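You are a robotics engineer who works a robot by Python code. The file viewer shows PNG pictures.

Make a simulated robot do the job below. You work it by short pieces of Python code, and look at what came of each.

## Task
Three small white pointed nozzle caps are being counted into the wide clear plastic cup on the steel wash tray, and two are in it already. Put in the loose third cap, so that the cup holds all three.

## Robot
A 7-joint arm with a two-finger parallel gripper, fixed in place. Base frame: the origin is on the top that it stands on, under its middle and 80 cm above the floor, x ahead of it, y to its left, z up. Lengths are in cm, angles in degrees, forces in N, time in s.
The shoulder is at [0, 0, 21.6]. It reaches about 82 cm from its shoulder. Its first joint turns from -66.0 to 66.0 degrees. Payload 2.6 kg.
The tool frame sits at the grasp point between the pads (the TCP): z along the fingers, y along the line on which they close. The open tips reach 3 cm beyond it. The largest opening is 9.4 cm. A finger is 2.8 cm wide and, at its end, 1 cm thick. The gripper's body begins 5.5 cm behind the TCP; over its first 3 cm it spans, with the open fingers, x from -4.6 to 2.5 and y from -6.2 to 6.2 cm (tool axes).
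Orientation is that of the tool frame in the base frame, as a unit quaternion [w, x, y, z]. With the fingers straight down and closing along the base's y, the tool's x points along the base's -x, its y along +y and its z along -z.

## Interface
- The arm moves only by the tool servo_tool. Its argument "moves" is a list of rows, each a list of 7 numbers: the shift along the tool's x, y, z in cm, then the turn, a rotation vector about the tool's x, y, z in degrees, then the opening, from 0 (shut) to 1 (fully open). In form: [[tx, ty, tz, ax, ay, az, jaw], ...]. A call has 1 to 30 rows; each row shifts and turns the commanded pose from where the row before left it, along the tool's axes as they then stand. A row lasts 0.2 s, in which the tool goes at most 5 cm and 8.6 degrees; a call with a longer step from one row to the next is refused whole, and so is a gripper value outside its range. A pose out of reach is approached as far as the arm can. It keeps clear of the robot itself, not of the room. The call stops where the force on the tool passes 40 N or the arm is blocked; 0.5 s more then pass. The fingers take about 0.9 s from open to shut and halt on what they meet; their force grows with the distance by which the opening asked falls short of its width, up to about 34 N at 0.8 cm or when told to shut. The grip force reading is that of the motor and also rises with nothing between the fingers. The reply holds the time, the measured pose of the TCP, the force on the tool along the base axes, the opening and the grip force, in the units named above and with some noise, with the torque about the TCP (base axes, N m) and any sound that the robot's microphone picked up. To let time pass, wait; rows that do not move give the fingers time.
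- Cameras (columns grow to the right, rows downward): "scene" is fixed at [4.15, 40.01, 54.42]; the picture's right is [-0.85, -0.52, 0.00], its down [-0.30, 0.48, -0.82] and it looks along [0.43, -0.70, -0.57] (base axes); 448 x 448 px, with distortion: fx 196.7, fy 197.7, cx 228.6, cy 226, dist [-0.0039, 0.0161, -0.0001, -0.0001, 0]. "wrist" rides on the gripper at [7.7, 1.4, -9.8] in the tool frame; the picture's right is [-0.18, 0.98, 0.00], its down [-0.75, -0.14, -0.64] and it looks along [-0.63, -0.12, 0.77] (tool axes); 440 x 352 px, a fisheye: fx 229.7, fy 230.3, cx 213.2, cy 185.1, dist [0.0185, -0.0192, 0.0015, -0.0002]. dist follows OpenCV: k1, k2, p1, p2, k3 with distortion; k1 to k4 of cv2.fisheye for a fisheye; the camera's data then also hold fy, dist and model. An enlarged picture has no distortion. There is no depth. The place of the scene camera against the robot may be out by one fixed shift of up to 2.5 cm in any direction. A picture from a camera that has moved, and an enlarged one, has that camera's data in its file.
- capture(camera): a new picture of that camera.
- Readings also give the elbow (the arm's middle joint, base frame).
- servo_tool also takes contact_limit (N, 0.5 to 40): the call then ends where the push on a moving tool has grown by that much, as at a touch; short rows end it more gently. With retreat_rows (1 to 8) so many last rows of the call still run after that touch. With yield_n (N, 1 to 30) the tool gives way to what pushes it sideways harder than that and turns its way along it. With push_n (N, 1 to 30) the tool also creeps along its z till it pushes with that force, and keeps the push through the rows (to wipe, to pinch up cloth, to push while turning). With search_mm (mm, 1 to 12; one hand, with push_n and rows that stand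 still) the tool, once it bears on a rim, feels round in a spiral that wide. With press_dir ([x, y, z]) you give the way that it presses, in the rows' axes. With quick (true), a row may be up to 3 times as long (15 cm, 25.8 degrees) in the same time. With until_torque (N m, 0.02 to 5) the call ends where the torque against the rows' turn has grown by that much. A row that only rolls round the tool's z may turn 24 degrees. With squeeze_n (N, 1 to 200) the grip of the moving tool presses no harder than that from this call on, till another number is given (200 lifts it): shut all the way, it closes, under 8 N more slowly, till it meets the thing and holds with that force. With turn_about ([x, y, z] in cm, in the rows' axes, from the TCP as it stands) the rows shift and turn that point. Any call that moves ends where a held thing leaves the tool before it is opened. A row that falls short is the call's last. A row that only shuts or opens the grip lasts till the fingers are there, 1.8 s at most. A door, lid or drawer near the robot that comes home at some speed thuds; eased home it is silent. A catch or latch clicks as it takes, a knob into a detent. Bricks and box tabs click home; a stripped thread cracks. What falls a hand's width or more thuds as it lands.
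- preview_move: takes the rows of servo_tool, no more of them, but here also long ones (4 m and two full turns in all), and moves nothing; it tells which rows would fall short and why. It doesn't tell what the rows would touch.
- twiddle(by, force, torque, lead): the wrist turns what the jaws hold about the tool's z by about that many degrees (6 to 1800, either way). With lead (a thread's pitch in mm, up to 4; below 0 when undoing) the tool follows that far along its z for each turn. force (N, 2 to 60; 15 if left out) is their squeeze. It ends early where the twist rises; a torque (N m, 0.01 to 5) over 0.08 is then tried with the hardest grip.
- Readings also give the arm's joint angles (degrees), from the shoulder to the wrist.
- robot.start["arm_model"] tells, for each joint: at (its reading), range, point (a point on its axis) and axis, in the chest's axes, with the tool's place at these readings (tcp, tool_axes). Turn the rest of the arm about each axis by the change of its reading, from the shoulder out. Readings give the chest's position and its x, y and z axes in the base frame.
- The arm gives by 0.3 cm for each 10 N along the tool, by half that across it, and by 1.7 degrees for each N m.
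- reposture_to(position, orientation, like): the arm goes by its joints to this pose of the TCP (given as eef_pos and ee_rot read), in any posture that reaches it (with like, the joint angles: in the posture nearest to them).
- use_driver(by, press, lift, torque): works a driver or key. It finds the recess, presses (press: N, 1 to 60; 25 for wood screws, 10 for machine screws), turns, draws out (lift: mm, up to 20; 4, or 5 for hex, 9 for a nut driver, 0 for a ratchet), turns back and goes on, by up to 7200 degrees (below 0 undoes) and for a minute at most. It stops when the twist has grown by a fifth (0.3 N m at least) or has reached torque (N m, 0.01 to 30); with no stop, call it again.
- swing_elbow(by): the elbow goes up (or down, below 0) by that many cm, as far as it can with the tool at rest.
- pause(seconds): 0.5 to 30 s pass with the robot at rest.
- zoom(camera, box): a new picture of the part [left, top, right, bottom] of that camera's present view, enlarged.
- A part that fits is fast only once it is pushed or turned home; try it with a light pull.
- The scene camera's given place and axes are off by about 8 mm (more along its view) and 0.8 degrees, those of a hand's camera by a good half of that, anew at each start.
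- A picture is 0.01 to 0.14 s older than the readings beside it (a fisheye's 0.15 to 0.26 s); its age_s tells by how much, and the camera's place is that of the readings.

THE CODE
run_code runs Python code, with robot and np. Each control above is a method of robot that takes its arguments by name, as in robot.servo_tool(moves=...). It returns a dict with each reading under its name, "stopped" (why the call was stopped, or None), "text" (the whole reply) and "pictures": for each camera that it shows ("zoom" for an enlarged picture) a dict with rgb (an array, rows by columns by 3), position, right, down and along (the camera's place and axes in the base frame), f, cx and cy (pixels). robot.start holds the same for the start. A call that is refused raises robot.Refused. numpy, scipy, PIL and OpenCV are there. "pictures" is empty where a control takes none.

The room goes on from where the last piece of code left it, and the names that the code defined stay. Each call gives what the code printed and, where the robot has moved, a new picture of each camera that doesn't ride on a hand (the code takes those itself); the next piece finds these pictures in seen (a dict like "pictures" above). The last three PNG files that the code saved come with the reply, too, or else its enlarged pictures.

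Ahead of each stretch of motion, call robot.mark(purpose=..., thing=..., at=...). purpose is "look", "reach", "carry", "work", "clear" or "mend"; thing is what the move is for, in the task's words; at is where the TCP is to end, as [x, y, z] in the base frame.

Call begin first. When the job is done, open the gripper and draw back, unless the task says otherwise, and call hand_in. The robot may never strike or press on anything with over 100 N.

Request:
begin()

```text
The code runs in /workdir/runs/start0.
clock: 0.0
eef_pos: [24.35, -26.71, 35.76]
ee_rot: [0.0, 0.0, 1.0, 0.001]
ft_force: [1.0, -0.1, -0.7]
moment: [0.01, 0.01, 0.01]
width: 9.37
grasp_force: 0.0
joint angles: [47.0, 4.5, -0.7, 84.2, -36.2, 111.4, -84.0]
elbow: [3.28, -3.92, 52.18]
chest position: [0.11, 0.02, 21.5]
chest axes: [[1.0, 0.0004, 0.0], [-0.0004, 1.0, 0.0], [0.0, 0.0, 1.0]]
at 0 s; pictures: scene
```

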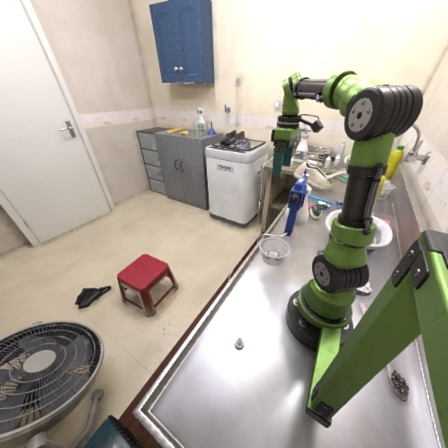

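```python
from PIL import Image
import cv2
print(robot.start.keys())
print(robot.start['arm_model'])
def save(p,name,scale=1):
    im=Image.fromarray(p['rgb'])
    if scale!=1: im=im.resize((int(im.width*scale),int(im.height*scale)),Image.BICUBIC)
    im.save(name)
def info(p): return {k:v for k,v in p.items() if k!='rgb'}
r=robot.zoom(camera='scene',box=[200,305,280,385]); z1=r['pictures']['zoom']; save(z1,'a.png',2); print(info(z1))
r=robot.zoom(camera='scene',box=[235,210,315,290]); z2=r['pictures']['zoom']; save(z2,'b.png',2); print(info(z2))
r=robot.capture(camera='wrist'); w0=r['pictures']['wrist']; save(w0,'c.png',2); print(info(w0))
```

```text
dict_keys(['stopped', 'text', 'clock', 'eef_pos', 'ee_rot', 'ft_force', 'moment', 'width', 'grasp_force', 'joint angles', 'elbow', 'chest position', 'chest axes', 'pictures', 'arm_model'])
{'at': [47.05, 4.48, -0.72, 84.2, -36.17, 111.35, -84.01], 'range': [[-64.0, 64.0], [-84.0, 118.0], [-147.0, 147.0], [2.0, 147.0], [-164.0, 164.0], [-164.0, 164.0], [-172.0, 172.0]], 'point': [[0.0, 0.0, -11.6], [0.0, 0.0, 0.0], [0.5, -0.53, 9.27], [3.51, -3.83, 30.69], [10.14, -11.12, 33.7], [24.31, -26.72, 34.18], [24.31, -26.72, 27.68]], 'axis': [[0.0, 0.0, -1.0], [0.7319, 0.6814, 0.0], [0.0533, -0.0572, 0.9969], [0.7404, 0.6722, -0.001], [0.672, -0.7402, 0.023], [0.8612, 0.0906, -0.5002], [0.0, -0.0001, -1.0]], 'slides': [False, False, False, False, False, False, False], 'tcp': [24.31, -26.72, 14.18], 'tool_axes': [[-1.0, -0.0004, 0.0], [-0.0004, 1.0, -0.0001], [0.0, -0.0001, -1.0]]}
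{'position': array([ 4.15, 40.01, 54.42]), 'right': array([-0.8512, -0.5249,  0.    ]), 'down': array([-0.2982,  0.4837, -0.8229]), 'along': array([ 0.4319, -0.7004, -0.5682]), 'f': 1101.1, 'cx': 160.0, 'cy': -437.1, 'age_s': 0.046}
{'position': array([ 4.15, 40.01, 54.42]), 'right': array([-0.8512, -0.5249,  0.    ]), 'down': array([-0.2982,  0.4837, -0.8229]), 'along': array([ 0.4319, -0.7004, -0.5682]), 'f': 1101.1, 'cx': -35.9, 'cy': 90.3, 'age_s': 0.046}
{'position': array([ 16.68, -25.25,  45.47]), 'right': array([ 1.834e-01,  9.830e-01, -9.000e-04]), 'down': array([ 0.7542, -0.1401,  0.6415]), 'along': array([ 0.6305, -0.1183, -0.7671]), 'f': 229.7, 'cx': 213.2, 'cy': 185.1, 'fy': 230.3, 'dist': array([ 0.0185, -0.0192,  0.0015, -0.0002]), 'model': 'fisheye', 'age_s': 0.212}
at 0 s; pictures: a.png, b.png, c.png
```

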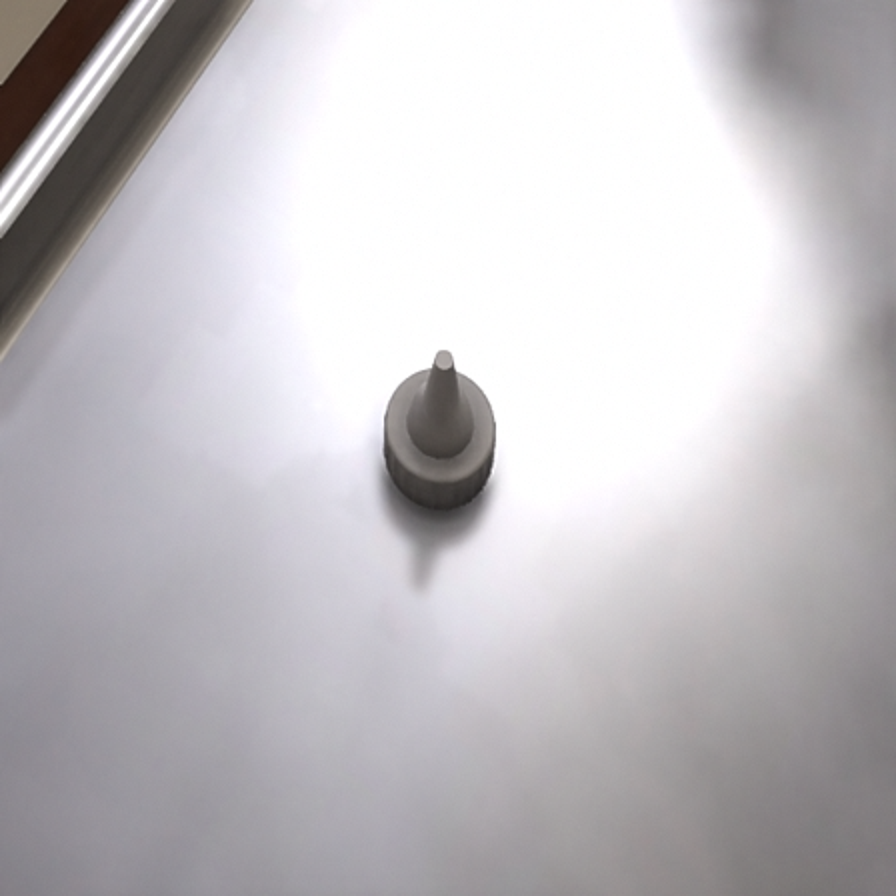

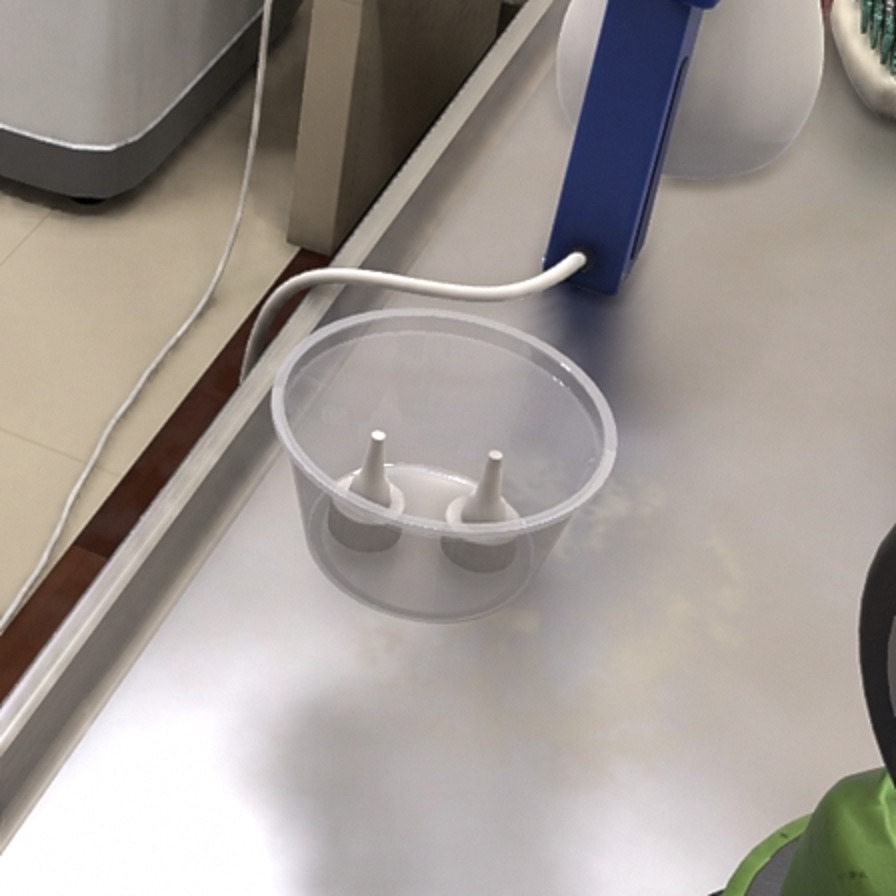

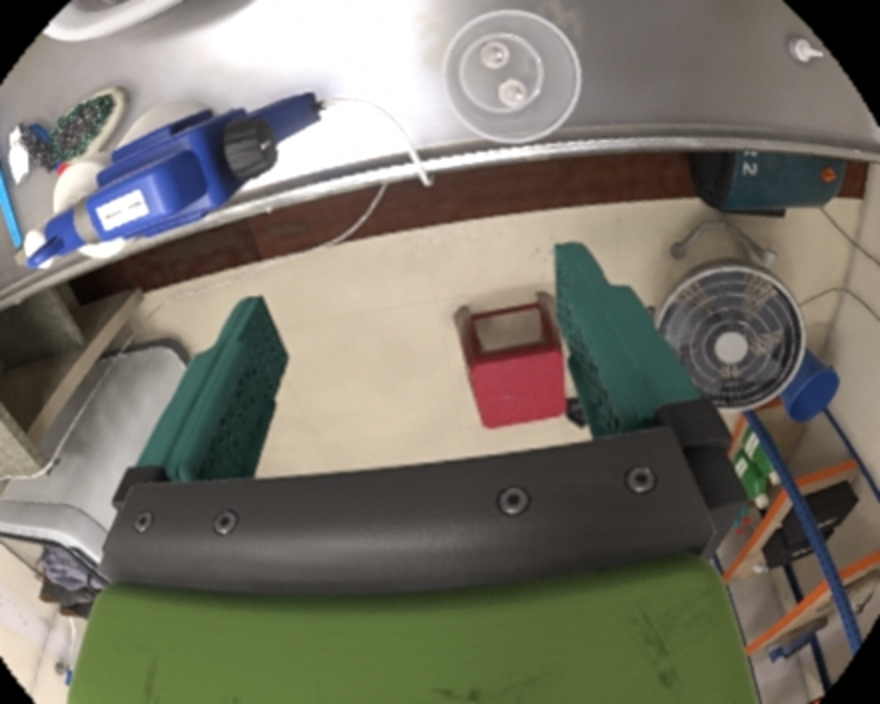

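```python
r=robot.zoom(camera='wrist',box=[216,0,296,80]); z3=r['pictures']['zoom']; save(z3,'a.png',2); print(info(z3),z3['rgb'].shape)
r=robot.zoom(camera='wrist',box=[372,0,432,60]); z4=r['pictures']['zoom']; save(z4,'b.png',2); print(info(z4),z4['rgb'].shape)
r=robot.zoom(camera='scene',box=[120,120,448,448]); z5=r['pictures']['zoom']; save(z5,'c.png',2); print(info(z5))
```

```text
{'position': array([ 16.68, -25.25,  45.47]), 'right': array([ 1.834e-01,  9.830e-01, -9.000e-04]), 'down': array([ 0.7542, -0.1401,  0.6415]), 'along': array([ 0.6305, -0.1183, -0.7671]), 'f': 721.9, 'cx': 37.2, 'cy': 793.0, 'age_s': 0.212} (440, 440, 3)
{'position': array([ 16.68, -25.25,  45.47]), 'right': array([ 1.834e-01,  9.830e-01, -9.000e-04]), 'down': array([ 0.7542, -0.1401,  0.6415]), 'along': array([ 0.6305, -0.1183, -0.7671]), 'f': 313.6, 'cx': -232.8, 'cy': 672.4, 'age_s': 0.212} (440, 440, 3)
{'position': array([ 4.15, 40.01, 54.42]), 'right': array([-0.8512, -0.5249,  0.    ]), 'down': array([-0.2982,  0.4837, -0.8229]), 'along': array([ 0.4319, -0.7004, -0.5682]), 'f': 272.6, 'cx': 150.2, 'cy': 147.0, 'age_s': 0.046}
at 0 s; pictures: a.png, b.png, c.png
```

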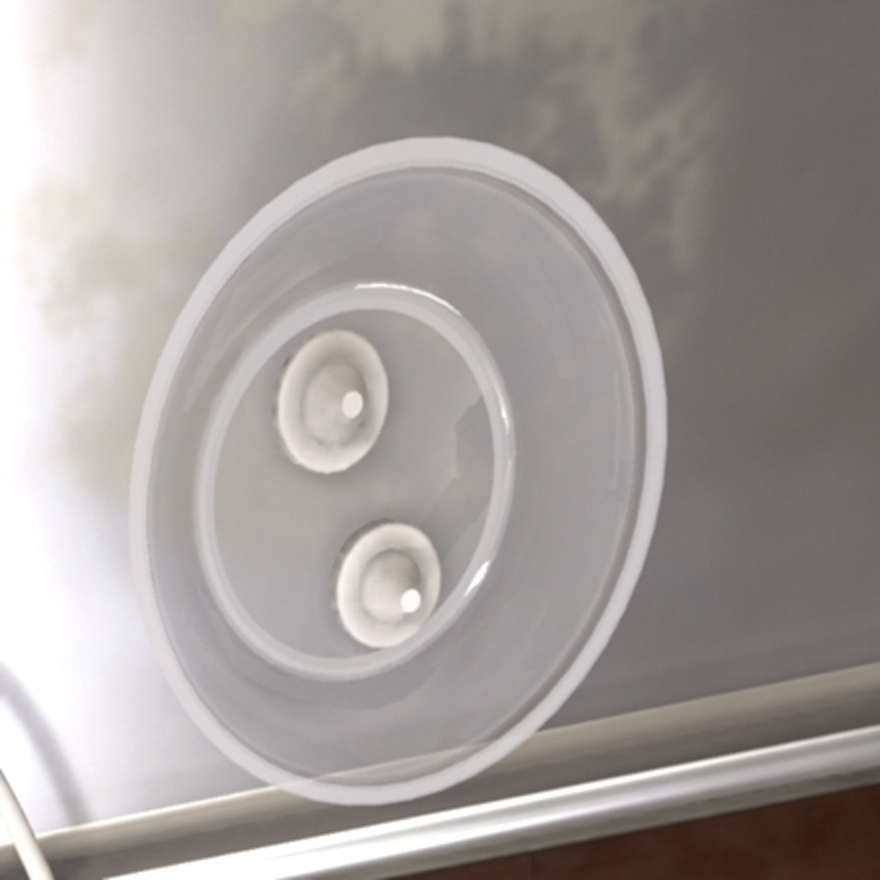

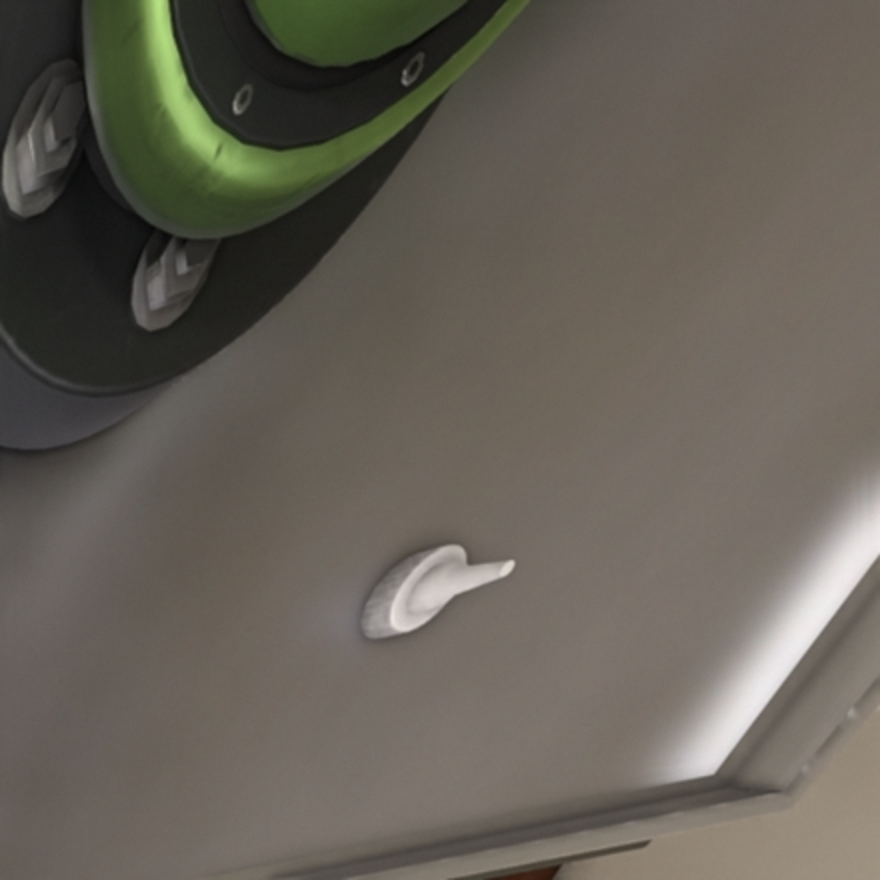

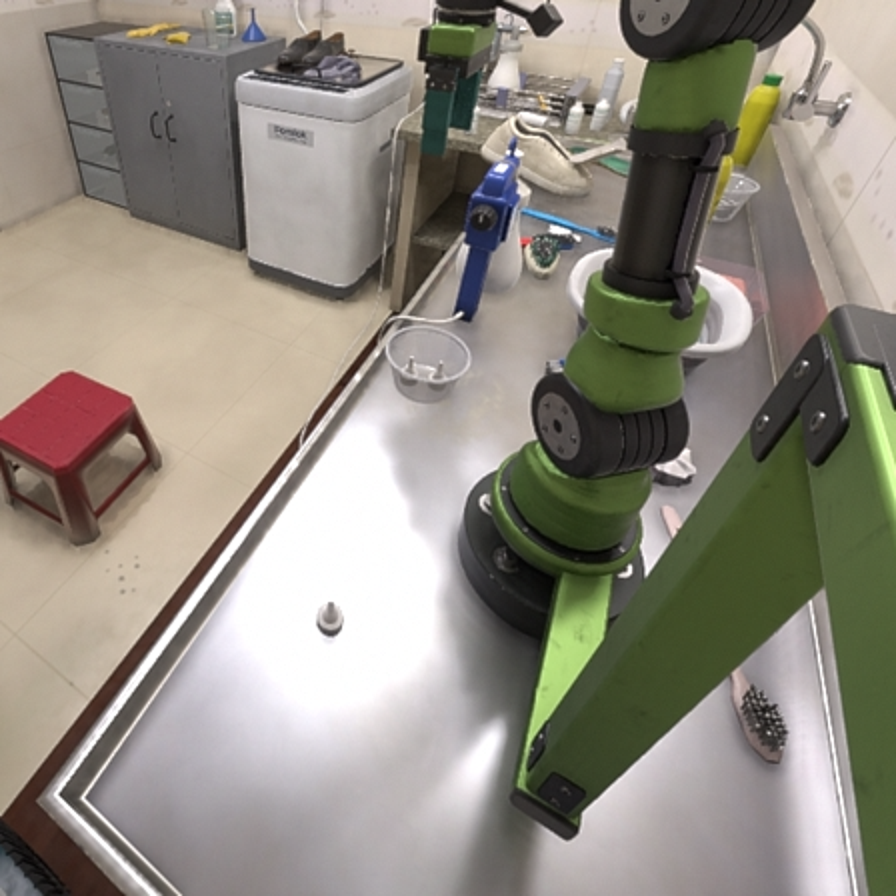

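```python
def ray(p,u,v,s=2):
    u=(u+0.5)/s-0.5; v=(v+0.5)/s-0.5
    d=p['along']+p['right']*(u-p['cx'])/p['f']+p['down']*(v-p['cy'])/p.get('fy',p['f'])
    return np.array(p['position']),d/np.linalg.norm(d)
def onz(p,u,v,z,s=2):
    o,d=ray(p,u,v,s); return o+d*(z-o[2])/d[2]
def tri(*rs):
    A=np.zeros((3,3));b=np.zeros(3)
    for o,d in rs:
        M=np.eye(3)-np.outer(d,d);A+=M;b+=M@o
    x=np.linalg.solve(A,b)
    return x.round(2),[round(float(np.linalg.norm(np.cross(x-o,d))),2) for o,d in rs]
print('loose tip',tri(ray(z1,444,359),ray(z4,508,568)))
print('loose shoulder',tri(ray(z1,440,425),ray(z4,429,589)))
print('A tip',tri(ray(z2,378,436),ray(z3,411,601)))
print('B tip',tri(ray(z2,495,455),ray(z3,352,404)))
for z in (0,1,2,3,4,5):
    print(z,onz(z1,440,425,z).round(2),onz(z4,429,589,z).round(2),onz(z1,444,359,z).round(2),onz(z4,508,568,z).round(2), np.linalg.norm(onz(z1,384,425,z)-onz(z1,496,425,z)).round(2))
def circ(P):
    P=np.array(P)[:,:2];A=np.c_[2*P,np.ones(len(P))];s=np.linalg.lstsq(A,(P**2).sum(1),rcond=None)[0]
    r=np.sqrt(s[2]+s[0]**2+s[1]**2);return s[:2].round(2),round(r,2),np.std(np.linalg.norm(P-s[:2],axis=1)).round(3)
rs=[(272,400),(300,345),(420,309),(540,337),(617,440),(575,511),(470,537),(360,506),(292,452)]
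rw=[(430,137),(580,205),(667,430),(600,655),(480,775),(375,805),(220,742),(129,525),(200,277),(300,178)]
for z in (4,5,6,7,8):
    print(z,circ([onz(z2,*q,z) for q in rs]),circ([onz(z3,*q,z) for q in rw]))
bw=[(380,283),(480,335),(516,440),(470,600),(335,681),(235,630),(195,510),(250,340)]
print(circ([onz(z3,*q,0.3) for q in bw]))
```

```text
loose tip (array([15.56, 17.24,  3.26]), [0.6, 0.6])
loose shoulder (array([15.57, 17.23,  0.18]), [0.61, 0.61])
A tip (array([ 21.85, -18.08,   3.14]), [0.4, 0.4])
B tip (array([ 17.93, -19.25,   3.14]), [0.33, 0.33])
0 [14.99 17.09  0.  ] [16.16 17.57  0.  ] [15.64 15.73  0.  ] [16.11 20.71  0.  ] 2.63
1 [14.79 17.51  1.  ] [16.18 16.62  1.  ] [15.43 16.17  1.  ] [16.12 19.7   1.  ] 2.58
2 [14.59 17.94  2.  ] [16.19 15.68  2.  ] [15.22 16.62  2.  ] [16.13 18.69  2.  ] 2.53
3 [14.39 18.36  3.  ] [16.2  14.74  3.  ] [15.01 17.07  3.  ] [16.15 17.68  3.  ] 2.48
4 [14.19 18.78  4.  ] [16.21 13.8   4.  ] [14.8  17.51  4.  ] [16.16 16.67  4.  ] 2.43
5 [13.99 19.2   5.  ] [16.22 12.86  5.  ] [14.59 17.96  5.  ] [16.17 15.66  5.  ] 2.39
4 (array([ 19.61, -19.4 ]), np.float64(5.98), np.float64(0.084)) (array([ 20.3 , -18.48]), np.float64(6.09), np.float64(0.062))
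5 (array([ 19.3 , -18.22]), np.float64(5.86), np.float64(0.082)) (array([ 20.22, -18.65]), np.float64(5.95), np.float64(0.06))
6 (array([ 18.99, -17.04]), np.float64(5.74), np.float64(0.081)) (array([ 20.13, -18.81]), np.float64(5.8), np.float64(0.059))
7 (array([ 18.69, -15.87]), np.float64(5.62), np.float64(0.079)) (array([ 20.04, -18.97]), np.float64(5.65), np.float64(0.057))
8 (array([ 18.38, -14.69]), np.float64(5.5), np.float64(0.077)) (array([ 19.95, -19.14]), np.float64(5.51), np.float64(0.056))
(array([ 20.11, -18.86]), np.float64(3.98), np.float64(0.036))
at 0 s; pictures: none, as the robot has not moved
```

```python
r=robot.zoom(camera='scene',box=[255,120,315,180]); z6=r['pictures']['zoom']; save(z6,'a.png',2); print(info(z6))
r=robot.zoom(camera='wrist',box=[250,110,370,230]); z7=r['pictures']['zoom']; save(z7,'b.png',2); print(info(z7))
r=robot.zoom(camera='wrist',box=[50,135,170,255]); z8=r['pictures']['zoom']; save(z8,'c.png',2); print(info(z8))
for nm,q,t in (('A',(388,584),(411,601)),('B',(333,402),(352,404))):
    print(nm,onz(z3,*q,1.5).round(2),onz(z3,*t,4.3).round(2))
print(circ([onz(z3,*q,1.5) for q in [(340,330),(388,390),(326,474),(279,412),(372,345),(297,352),(370,448)]]))
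print(circ([onz(z3,*q,0.3) for q in [(370,307),(494,445),(335,660),(215,515),(262,357),(460,352),(450,598),(255,625)]]))
```

```text
{'position': array([ 4.15, 40.01, 54.42]), 'right': array([-0.8512, -0.5249,  0.    ]), 'down': array([-0.2982,  0.4837, -0.8229]), 'along': array([ 0.4319, -0.7004, -0.5682]), 'f': 1468.6, 'cx': -196.9, 'cy': 788.2, 'age_s': 0.046}
{'position': array([ 16.68, -25.25,  45.47]), 'right': array([ 1.834e-01,  9.830e-01, -9.000e-04]), 'down': array([ 0.7542, -0.1401,  0.6415]), 'along': array([ 0.6305, -0.1183, -0.7671]), 'f': 643.3, 'cx': -104.4, 'cy': 274.4, 'age_s': 0.212}
{'position': array([ 16.68, -25.25,  45.47]), 'right': array([ 1.834e-01,  9.830e-01, -9.000e-04]), 'down': array([ 0.7542, -0.1401,  0.6415]), 'along': array([ 0.6305, -0.1183, -0.7671]), 'f': 628.7, 'cx': 559.3, 'cy': 184.1, 'age_s': 0.212}
A [ 22.   -18.28   1.5 ] [ 22.09 -18.21   4.3 ]
B [ 18.19 -19.39   1.5 ] [ 18.21 -19.35   4.3 ]
(array([ 18.22, -19.39]), np.float64(1.3), np.float64(0.017))
(array([ 20.1 , -18.88]), np.float64(3.51), np.float64(0.042))
at 0 s; pictures: a.png, b.png, c.png
```

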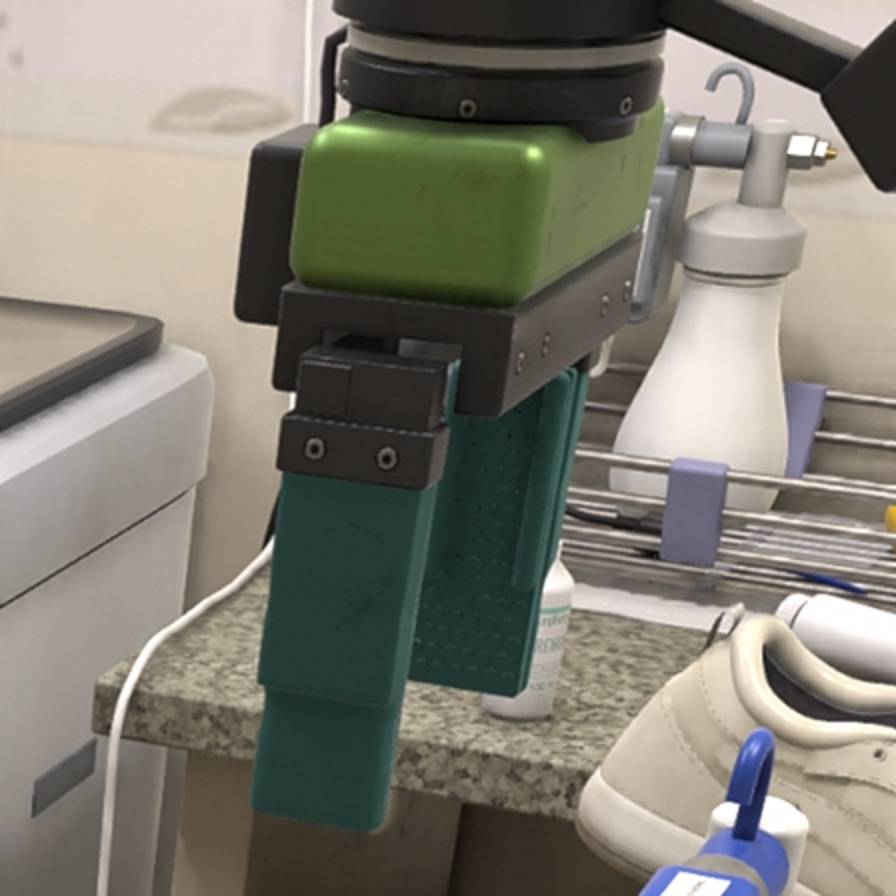

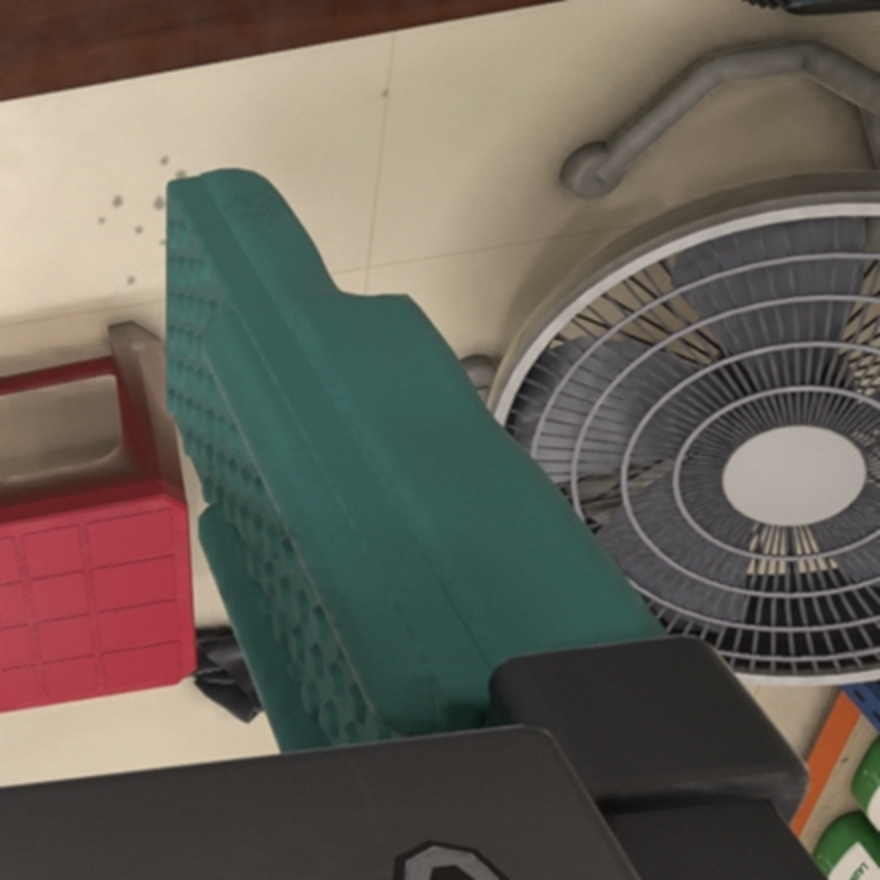

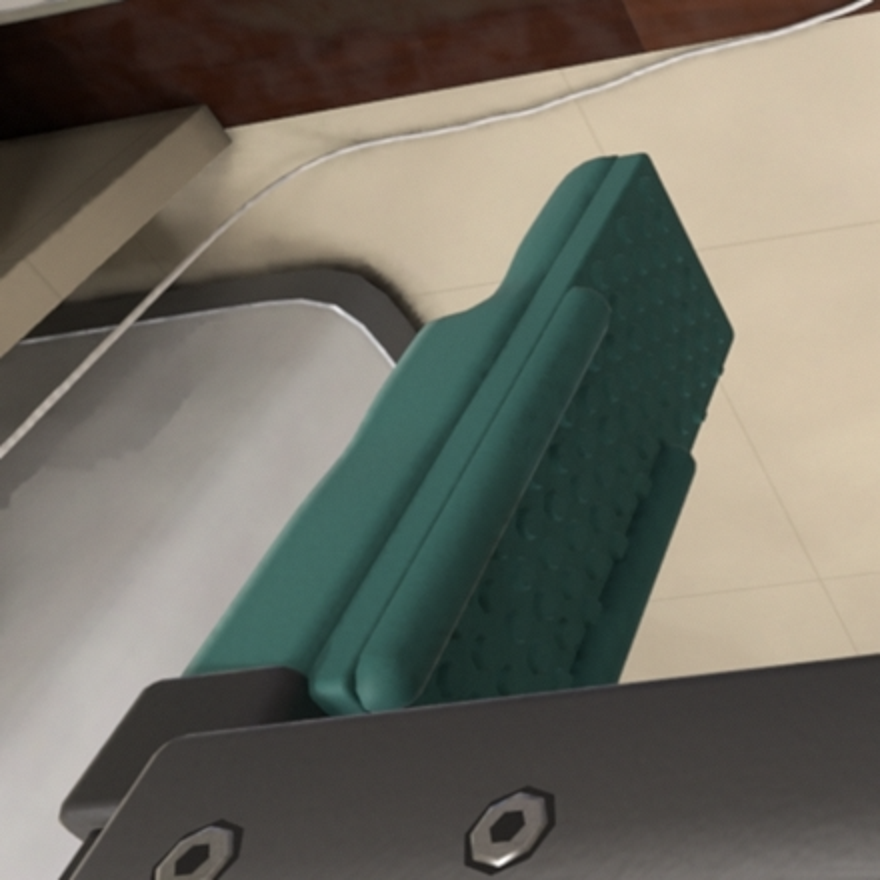

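```python
from scipy.spatial.transform import Rotation as Rot, Slerp
def Rq(q): return Rot.from_quat([q[1],q[2],q[3],q[0]]).as_matrix()
def Ryaw(y): return Rot.from_euler('z',y,degrees=True).as_matrix()@np.diag([-1.,1,-1])
def proj(p,X,s=2):
    d=np.array(X)-p['position']; z=d@p['along']
    u=p['cx']+p['f']*(d@p['right'])/z; v=p['cy']+p.get('fy',p['f'])*(d@p['down'])/z
    return np.array([(u+.5)*s-.5,(v+.5)*s-.5])
P0=np.array(robot.start['eef_pos']);R0=Rq(robot.start['ee_rot'])
for p,t,o in ((z7,(1.4,4.69,3),(168,182)),(z7,(-1.4,4.69,3),(168,410)),(z8,(1.4,-4.69,3),(647,153)),(z8,(-1.4,-4.69,3),(734,337))):
    print(t,proj(p,P0+R0@t).round(0),o,(R0.T@(onz(p,*o,P0[2]-3)-P0)).round(2))
print('gun foot',onz(z2,590,290,0),'bracket',onz(z5,545,815,1))
cmdP=P0.copy();cmdYaw=0.;cmdJ=1.
def rows_from(poses,P,yaw):
    R=Ryaw(yaw);rows=[]
    for Q,y,j in poses:
        R2=Ryaw(y)
        rows.append([*map(float,R.T@(np.array(Q)-P)),*map(float,Rot.from_matrix(R.T@R2).as_rotvec(degrees=True)),float(j)])
        P=np.array(Q,float);R=R2
    return rows
def ease(t): return t*t*(3-2*t)
def pol(P): return np.hypot(P[0],P[1]),np.arctan2(P[1],P[0])
T=np.array([15.8,17.0,12.0])
r0,a0=pol(P0);r1,a1=pol(T);N=20;poses=[]
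for i in range(1,N+1):
    s=ease(i/N);rr=r0+(r1-r0)*s;a=a0+(a1-a0)*(1-(1-s)**1.3)
    poses.append(([rr*np.cos(a),rr*np.sin(a),P0[2]+(T[2]-P0[2])*s**1.6],15*s,1+(0.4-1)*s))
rows=rows_from(poses,cmdP,cmdYaw)
print(np.round([np.linalg.norm(x[:3]) for x in rows],1))
print(robot.preview_move(moves=rows+[[0,0,6.5,0,0,0,0.4]])['text'])
```

```text
(1.4, 4.69, 3) [211. 175.] (168, 182) [1.4  4.25 3.01]
(-1.4, 4.69, 3) [206. 399.] (168, 410) [-1.48  4.25  3.01]
(1.4, -4.69, 3) [694. 145.] (647, 153) [ 1.4  -5.26  2.99]
(-1.4, -4.69, 3) [780. 333.] (734, 337) [-1.34 -5.3   2.99]
gun foot [ 18.58826921 -34.53825896   0.        ] bracket [-5.07917378 21.32135289  1.        ]
[0.6 1.6 2.5 3.2 3.8 4.2 4.5 4.6 4.6 4.5 4.3 4.  3.7 3.3 2.9 2.5 2.  1.4
 0.9 0.3]
every row is in reach
at 0 s; pictures: scene
```

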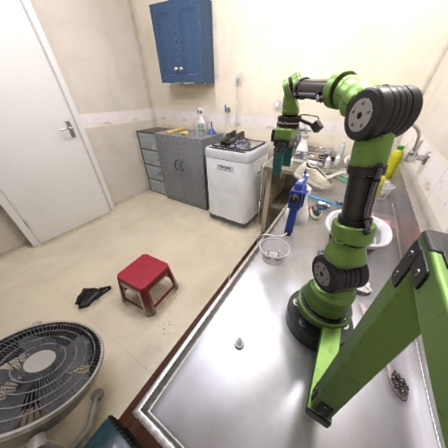

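```python
def run(poses,**kw):
    global cmdP,cmdYaw,cmdJ
    r=robot.servo_tool(moves=rows_from(poses,cmdP,cmdYaw),**kw)
    cmdP=np.array(poses[-1][0],float);cmdYaw=poses[-1][1];cmdJ=poses[-1][2]
    if r['stopped']: cmdP=np.array(r['eef_pos'])
    print(r['text']);return r
robot.mark(purpose='reach',thing='loose nozzle cap',at=[15.8,17.0,5.6])
r1_=run(poses)
r=robot.capture(camera='wrist'); w1=r['pictures']['wrist']; save(w1,'a.png',2); print(info(w1))
r=robot.zoom(camera='scene',box=[180,265,280,365]); z9=r['pictures']['zoom']; save(z9,'b.png',2)
```

```text
clock: 4.5
eef_pos: [15.77, 17.05, 11.96]
ee_rot: [-0.001, -0.128, 0.992, -0.002]
ft_force: [0.5, 0.6, 0.5]
moment: [-0.01, -0.01, -0.04]
width: 3.82
grasp_force: 0.1
joint angles: [7.4, -8.4, 52.1, 142.1, -3.9, 50.9, 9.2]
elbow: [-2.76, 2.32, 52.31]
joints allow a turn about the tool's z of: [160.0, -190.0]
chest position: [0.11, 0.02, 21.5]
chest axes: [[1.0, 0.0, 0.0], [0.0, 1.0, 0.0], [0.0, 0.0, 1.0]]
{'position': array([ 7.93, 16.5 , 21.58]), 'right': array([-0.0756,  0.9972, -0.0031]), 'down': array([0.7638, 0.0599, 0.6426]), 'along': array([ 0.6411,  0.0462, -0.7661]), 'f': 229.7, 'cx': 213.2, 'cy': 185.1, 'fy': 230.3, 'dist': array([ 0.0185, -0.0192,  0.0015, -0.0002]), 'model': 'fisheye', 'age_s': 0.23}
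at 4 s; pictures: scene, a.png, b.png
```

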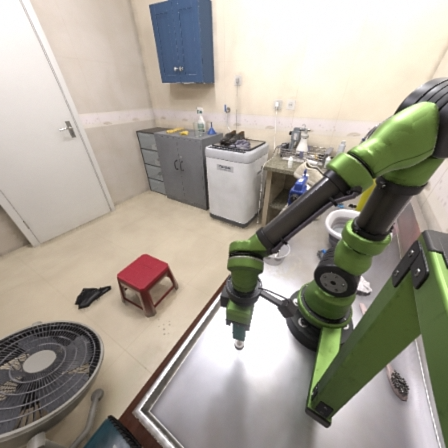

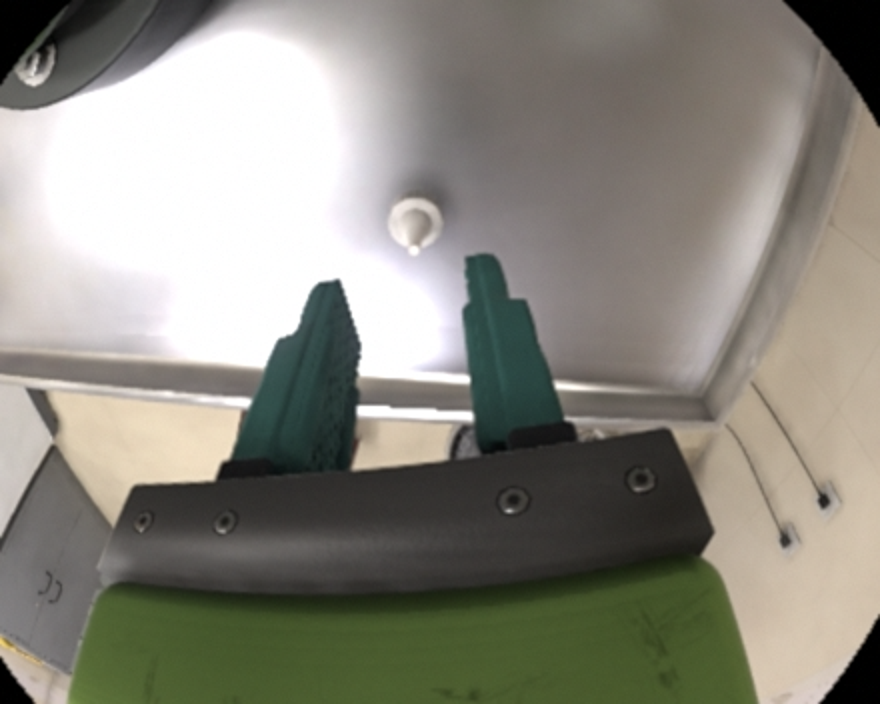

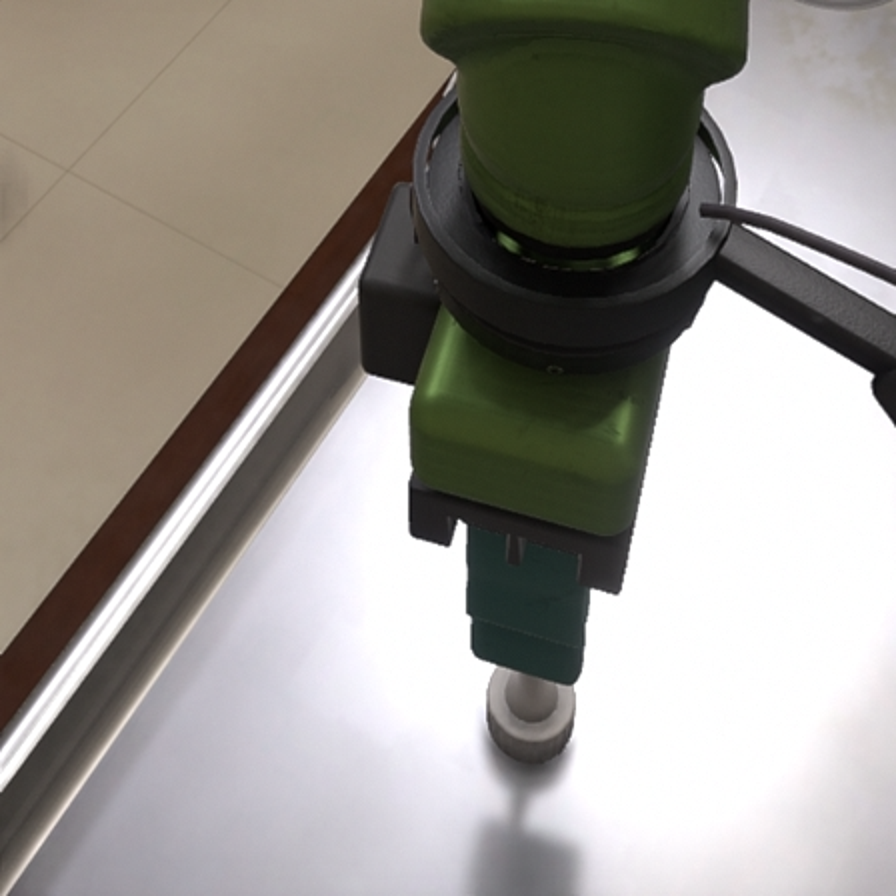

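```python
r=robot.zoom(camera='wrist',box=[178,82,238,142]); z10=r['pictures']['zoom']; save(z10,'a.png',2); print(info(z10))
r=robot.zoom(camera='wrist',box=[140,85,270,215]); z11=r['pictures']['zoom']; save(z11,'b.png',2); print(info(z11))
```

```text
{'position': array([ 7.93, 16.5 , 21.58]), 'right': array([-0.0756,  0.9972, -0.0031]), 'down': array([0.7638, 0.0599, 0.6426]), 'along': array([ 0.6411,  0.0462, -0.7661]), 'f': 1499.4, 'cx': 257.0, 'cy': 723.2, 'age_s': 0.23}
{'position': array([ 7.93, 16.5 , 21.58]), 'right': array([-0.0756,  0.9972, -0.0031]), 'down': array([0.7638, 0.0599, 0.6426]), 'along': array([ 0.6411,  0.0462, -0.7661]), 'f': 708.2, 'cx': 249.1, 'cy': 342.1, 'age_s': 0.23}
at 4 s; pictures: a.png, b.png
```

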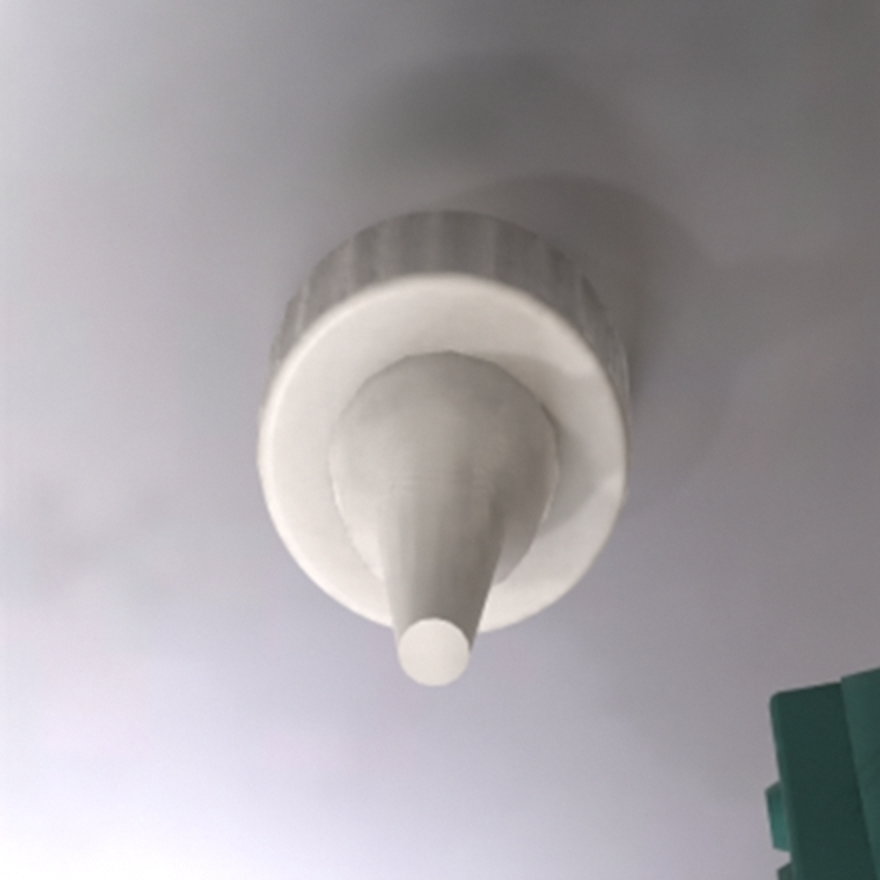

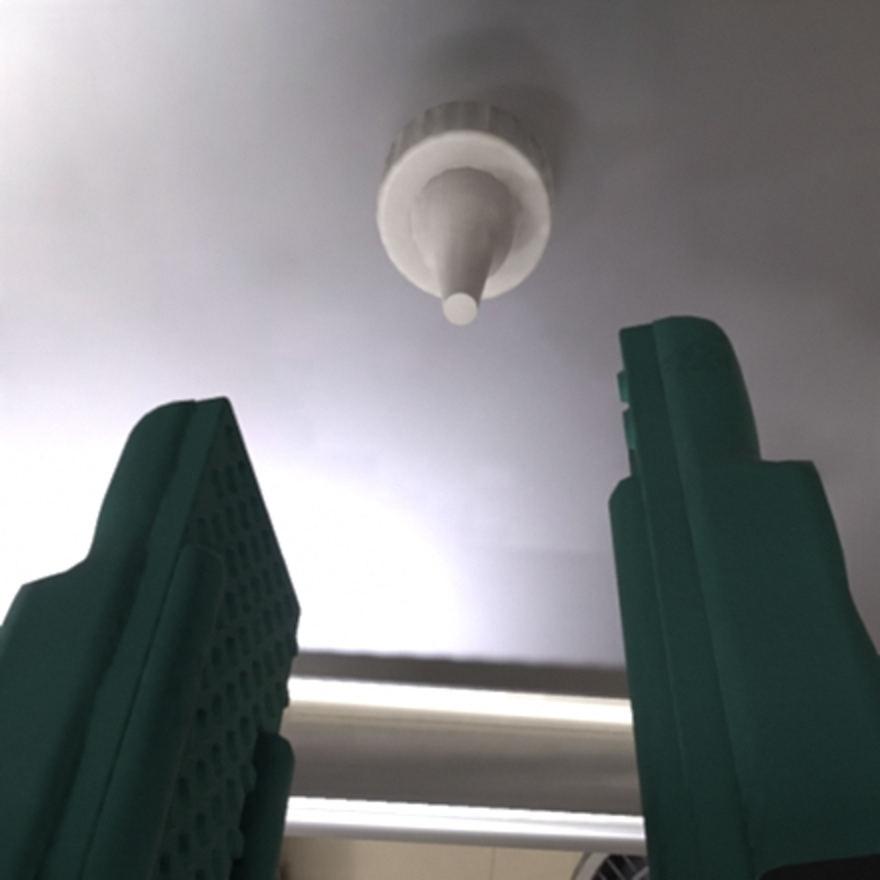

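```python
from scipy.optimize import least_squares
P1=np.array(r1_['eef_pos']);R1=Rq(r1_['ee_rot'])
print(R0.T@(z3['position']-P0),R1.T@(z10['position']-P1))
def corr(p,R,dt,dr):
    q=dict(p);M=Rot.from_rotvec(R@dr,degrees=True).as_matrix()
    q['position']=p['position']+R@dt
    for k in('right','down','along'):q[k]=M@p[k]
    return q
sh=[(445,273),(628,455),(258,455),(310,322),(575,325),(310,575),(570,590)]
bt=[(450,209),(350,237),(550,243)]
def res(x,zfree=False):
    dt,dr,st,sr=x[0:3],x[3:6],x[6:9],x[9:12]
    c=x[12:14];ht,hs,rad,z0=x[14:18];A=x[18:20];B=x[20:22];cc=x[22:24];hr,rr=x[24:26];gap=x[26]
    W0=lambda p:corr(p,R0,dt,dr);W1=lambda p:corr(p,R1,dt,dr);S=lambda p:corr(p,np.eye(3),st,sr)
    e=[dt/0.4,dr/0.4,st/1.3,sr/0.7,[z0/(2 if zfree else 0.05)],[gap/0.1]]
    def pr(p,X,o,sig):
        a,d=ray(p,*o);e.append(np.cross(np.array(X)-a,d)/sig)
    for p,t,o in ((z7,(1.4,4.69+gap,3),(168,182)),(z7,(-1.4,4.69+gap,3),(168,410)),(z8,(1.4,-4.69-gap,3),(647,153)),(z8,(-1.4,-4.69-gap,3),(734,337))): pr(W0(p),P0+R0@t,o,0.06)
    for t,o in (((1.4,1.9+gap,3),(620,329)),((1.4,-1.9-gap,3),(227,397)),((-1.4,-1.9-gap,3),(300,611))): pr(W1(z11),P1+R1@t,o,0.06)
    tip=[*c,ht];s_=[*c,hs]
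    pr(S(z1),tip,(444,359),.05);pr(W0(z4),tip,(508,568),.15);pr(W1(z10),tip,(433,652),.03)
    pr(S(z1),s_,(440,425),.05);pr(W0(z4),s_,(429,589),.15)
    for q in sh:e.append([(np.linalg.norm(onz(W1(z10),*q,hs)[:2]-c)-rad)/.03])
    for q in bt:e.append([(np.linalg.norm(onz(W1(z10),*q,z0)[:2]-c)-rad)/.03])
    pr(S(z2),[*A,ht+.15],(378,436),.08);pr(W0(z3),[*A,ht+.15],(411,601),.1)
    pr(S(z2),[*B,ht+.15],(495,455),.08);pr(W0(z3),[*B,ht+.15],(352,404),.1)
    for q in rs:e.append([(np.linalg.norm(onz(S(z2),*q,hr)[:2]-cc)-rr)/.15])
    for q in rw:e.append([(np.linalg.norm(onz(W0(z3),*q,hr)[:2]-cc)-rr)/.15])
    pr(S(z6),P0+R0@[0,5.6,3],(316,820),.15);pr(S(z6),P0+R0@[1.4,-4.7,3],(520,696),.15)
    pr(S(z9),P1+R1@[0,2.85,2.9],(526,672),.15)
    return np.concatenate([np.ravel(a) for a in e])
x0=np.r_[np.zeros(12),16,17,4.3,1.3,1.3,0,22,-18,18,-19,20,-19,5.5,5.8,0]
for zf in (True,False):
    s=least_squares(res,x0,args=(zf,));x=s.x;sd=np.sqrt(np.diag(np.linalg.inv(s.jac.T@s.jac)))
    print(round(s.cost,1),'\n',x.round(2),'\n',sd.round(2))
```

```text
[ 7.67        1.47941706 -9.70706058] [ 7.74680834  1.42243889 -9.60604644]
10.1 
 [-4.000e-02  4.300e-01 -2.000e-02 -1.600e-01  5.000e-02 -3.000e-01
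  1.210e+00 -3.800e-01  1.570e+00  4.900e-01  1.300e-01 -3.500e-01
  1.595e+01  1.708e+01  4.380e+00  1.310e+00  1.280e+00  5.000e-02
  2.206e+01 -1.769e+01  1.822e+01 -1.885e+01  2.008e+01 -1.825e+01
  6.050e+00  5.810e+00  7.000e-02] 
 [0.1  0.08 0.12 0.21 0.27 0.19 0.34 0.23 0.48 0.4  0.33 0.18 0.11 0.04
 0.19 0.22 0.02 0.23 0.15 0.12 0.15 0.12 0.13 0.1  0.17 0.04 0.04]
10.1 
 [-4.000e-02  4.400e-01 -2.000e-02 -1.300e-01  4.000e-02 -2.800e-01
  1.220e+00 -3.900e-01  1.610e+00  5.200e-01  1.300e-01 -3.500e-01
  1.597e+01  1.708e+01  4.350e+00  1.270e+00  1.280e+00  0.000e+00
  2.207e+01 -1.771e+01  1.823e+01 -1.887e+01  2.009e+01 -1.826e+01
  6.020e+00  5.810e+00  7.000e-02] 
 [0.1  0.07 0.12 0.16 0.27 0.17 0.34 0.23 0.46 0.36 0.33 0.18 0.06 0.03
 0.1  0.09 0.02 0.05 0.14 0.11 0.14 0.11 0.13 0.09 0.12 0.04 0.04]
at 4 s; pictures: none, as the robot has not moved
```

```python
X=x.copy()
def line(T,yaw,j,N):
    return [(cmdP+(np.array(T)-cmdP)*ease(i/N),cmdYaw+(yaw-cmdYaw)*ease(i/N),cmdJ+(j-cmdJ)*ease(i/N)) for i in range(1,N+1)]
robot.mark(purpose='reach',thing='loose nozzle cap',at=[15.98,17.06,5.45])
r=run(line([15.98,17.06,5.45],15,0.25,6))
if not r['stopped'] and np.linalg.norm(np.array(r['eef_pos'])-cmdP)<0.3:
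    r2_=run([(cmdP,15,0.0)]*2,squeeze_n=8)
r=robot.zoom(camera='wrist',box=[140,85,270,215]); z12=r['pictures']['zoom']; save(z12,'a.png',2)
r=robot.zoom(camera='scene',box=[200,305,280,385]); z13=r['pictures']['zoom']; save(z13,'b.png',2)
```

```text
clock: 6.1
eef_pos: [15.9, 16.99, 5.43]
ee_rot: [0.0, -0.129, 0.992, -0.001]
ft_force: [0.0, -0.6, 0.7]
moment: [0.0, -0.01, 0.0]
width: 2.32
grasp_force: 0.1
joint angles: [1.3, 12.0, 50.5, 145.6, -28.3, 32.8, 43.0]
elbow: [8.05, 2.22, 51.53]
joints allow a turn about the tool's z of: [140.0, -240.0]
chest position: [0.11, 0.02, 21.5]
chest axes: [[1.0, 0.0, 0.0], [0.0, 1.0, 0.0], [0.0, 0.0, 1.0]]
clock: 7.7
eef_pos: [15.9, 16.99, 5.44]
ee_rot: [0.0, -0.129, 0.992, -0.001]
ft_force: [0.5, 0.9, 1.0]
mean force: [0.05, -0.11, 0.28]
moment: [0.01, 0.01, 0.0]
width: 0.77
grasp_force: 5.9
joint angles: [1.3, 12.0, 50.4, 145.6, -28.3, 32.7, 43.0]
elbow: [8.05, 2.22, 51.53]
joints allow a turn about the tool's z of: [140.0, -240.0]
chest position: [0.11, 0.02, 21.5]
chest axes: [[1.0, 0.0, 0.0], [0.0, 1.0, 0.0], [0.0, 0.0, 1.0]]
at 8 s; pictures: scene, a.png, b.png
```

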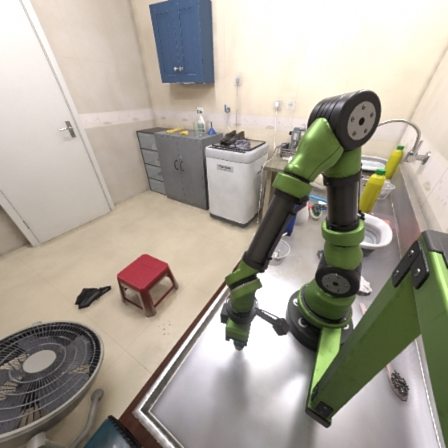

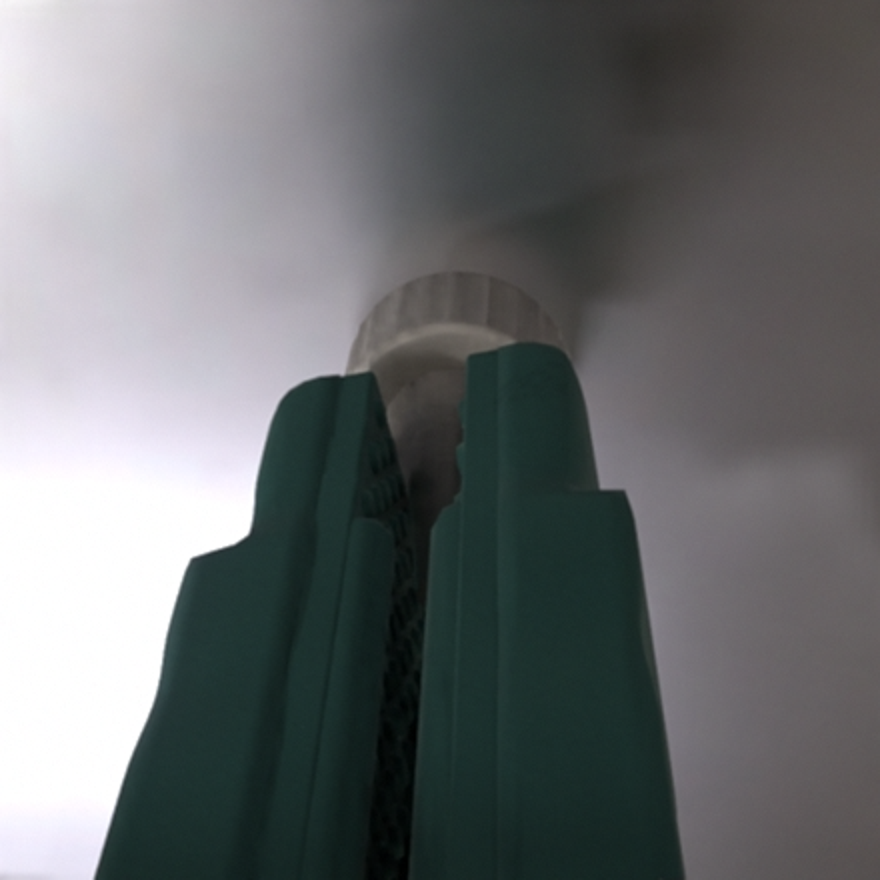

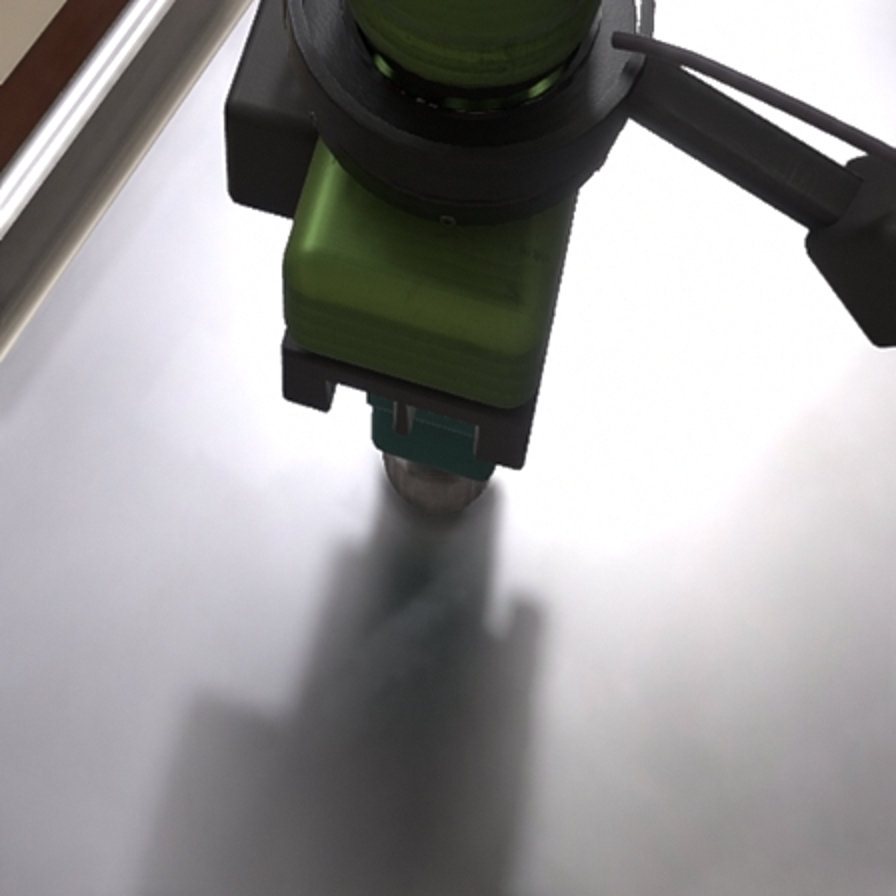

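```python
T=np.array([19.5,-16.25,14.0])
ra,aa=pol(cmdP);rb,ab=pol(T);N=22;poses=[]
for i in range(1,N+1):
    t=i/N;s=ease(np.clip((t-0.08)/0.92,0,1));h=ease(min(t/0.4,1))
    rr=ra+(rb-ra)*s+1.5*np.sin(np.pi*s);a=aa+(ab-aa)*s
    poses.append(([rr*np.cos(a),rr*np.sin(a),cmdP[2]+(T[2]-cmdP[2])*h+1.5*np.sin(np.pi*s)],15+(-73-15)*s,0.0))
rows=rows_from(poses,cmdP,cmdYaw)
pv=robot.preview_move(moves=rows+[[0,0,8.5,0,0,0,0]])['text'];print(pv)
if 'every row is in reach' in pv:
    robot.mark(purpose='carry',thing='loose nozzle cap',at=[19.5,-16.25,5.7])
    r3_=run(poses)
    r=robot.capture(camera='wrist'); w2=r['pictures']['wrist']; save(w2,'a.png',2)
    r=robot.zoom(camera='wrist',box=[120,45,290,215]); z14=r['pictures']['zoom']; save(z14,'b.png',2)
    r=robot.zoom(camera='scene',box=[235,195,315,275]); z15=r['pictures']['zoom']; save(z15,'c.png',2)
```

```text
every row is in reach
clock: 12.5
eef_pos: [19.52, -16.23, 13.9]
ee_rot: [0.0, 0.596, 0.803, 0.0]
ft_force: [-0.1, 0.5, -0.2]
moment: [-0.04, 0.01, 0.02]
width: 0.77
grasp_force: 6.1
joint angles: [53.0, -4.1, 12.8, 136.3, -13.7, 55.7, 17.3]
elbow: [0.78, -0.05, 52.64]
joints allow a turn about the tool's z of: [150.0, -190.0]
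chest position: [0.11, 0.02, 21.5]
chest axes: [[1.0, 0.0, 0.0], [0.0, 1.0, 0.0], [0.0, 0.0, 1.0]]
at 12 s; pictures: scene, a.png, b.png, c.png
```

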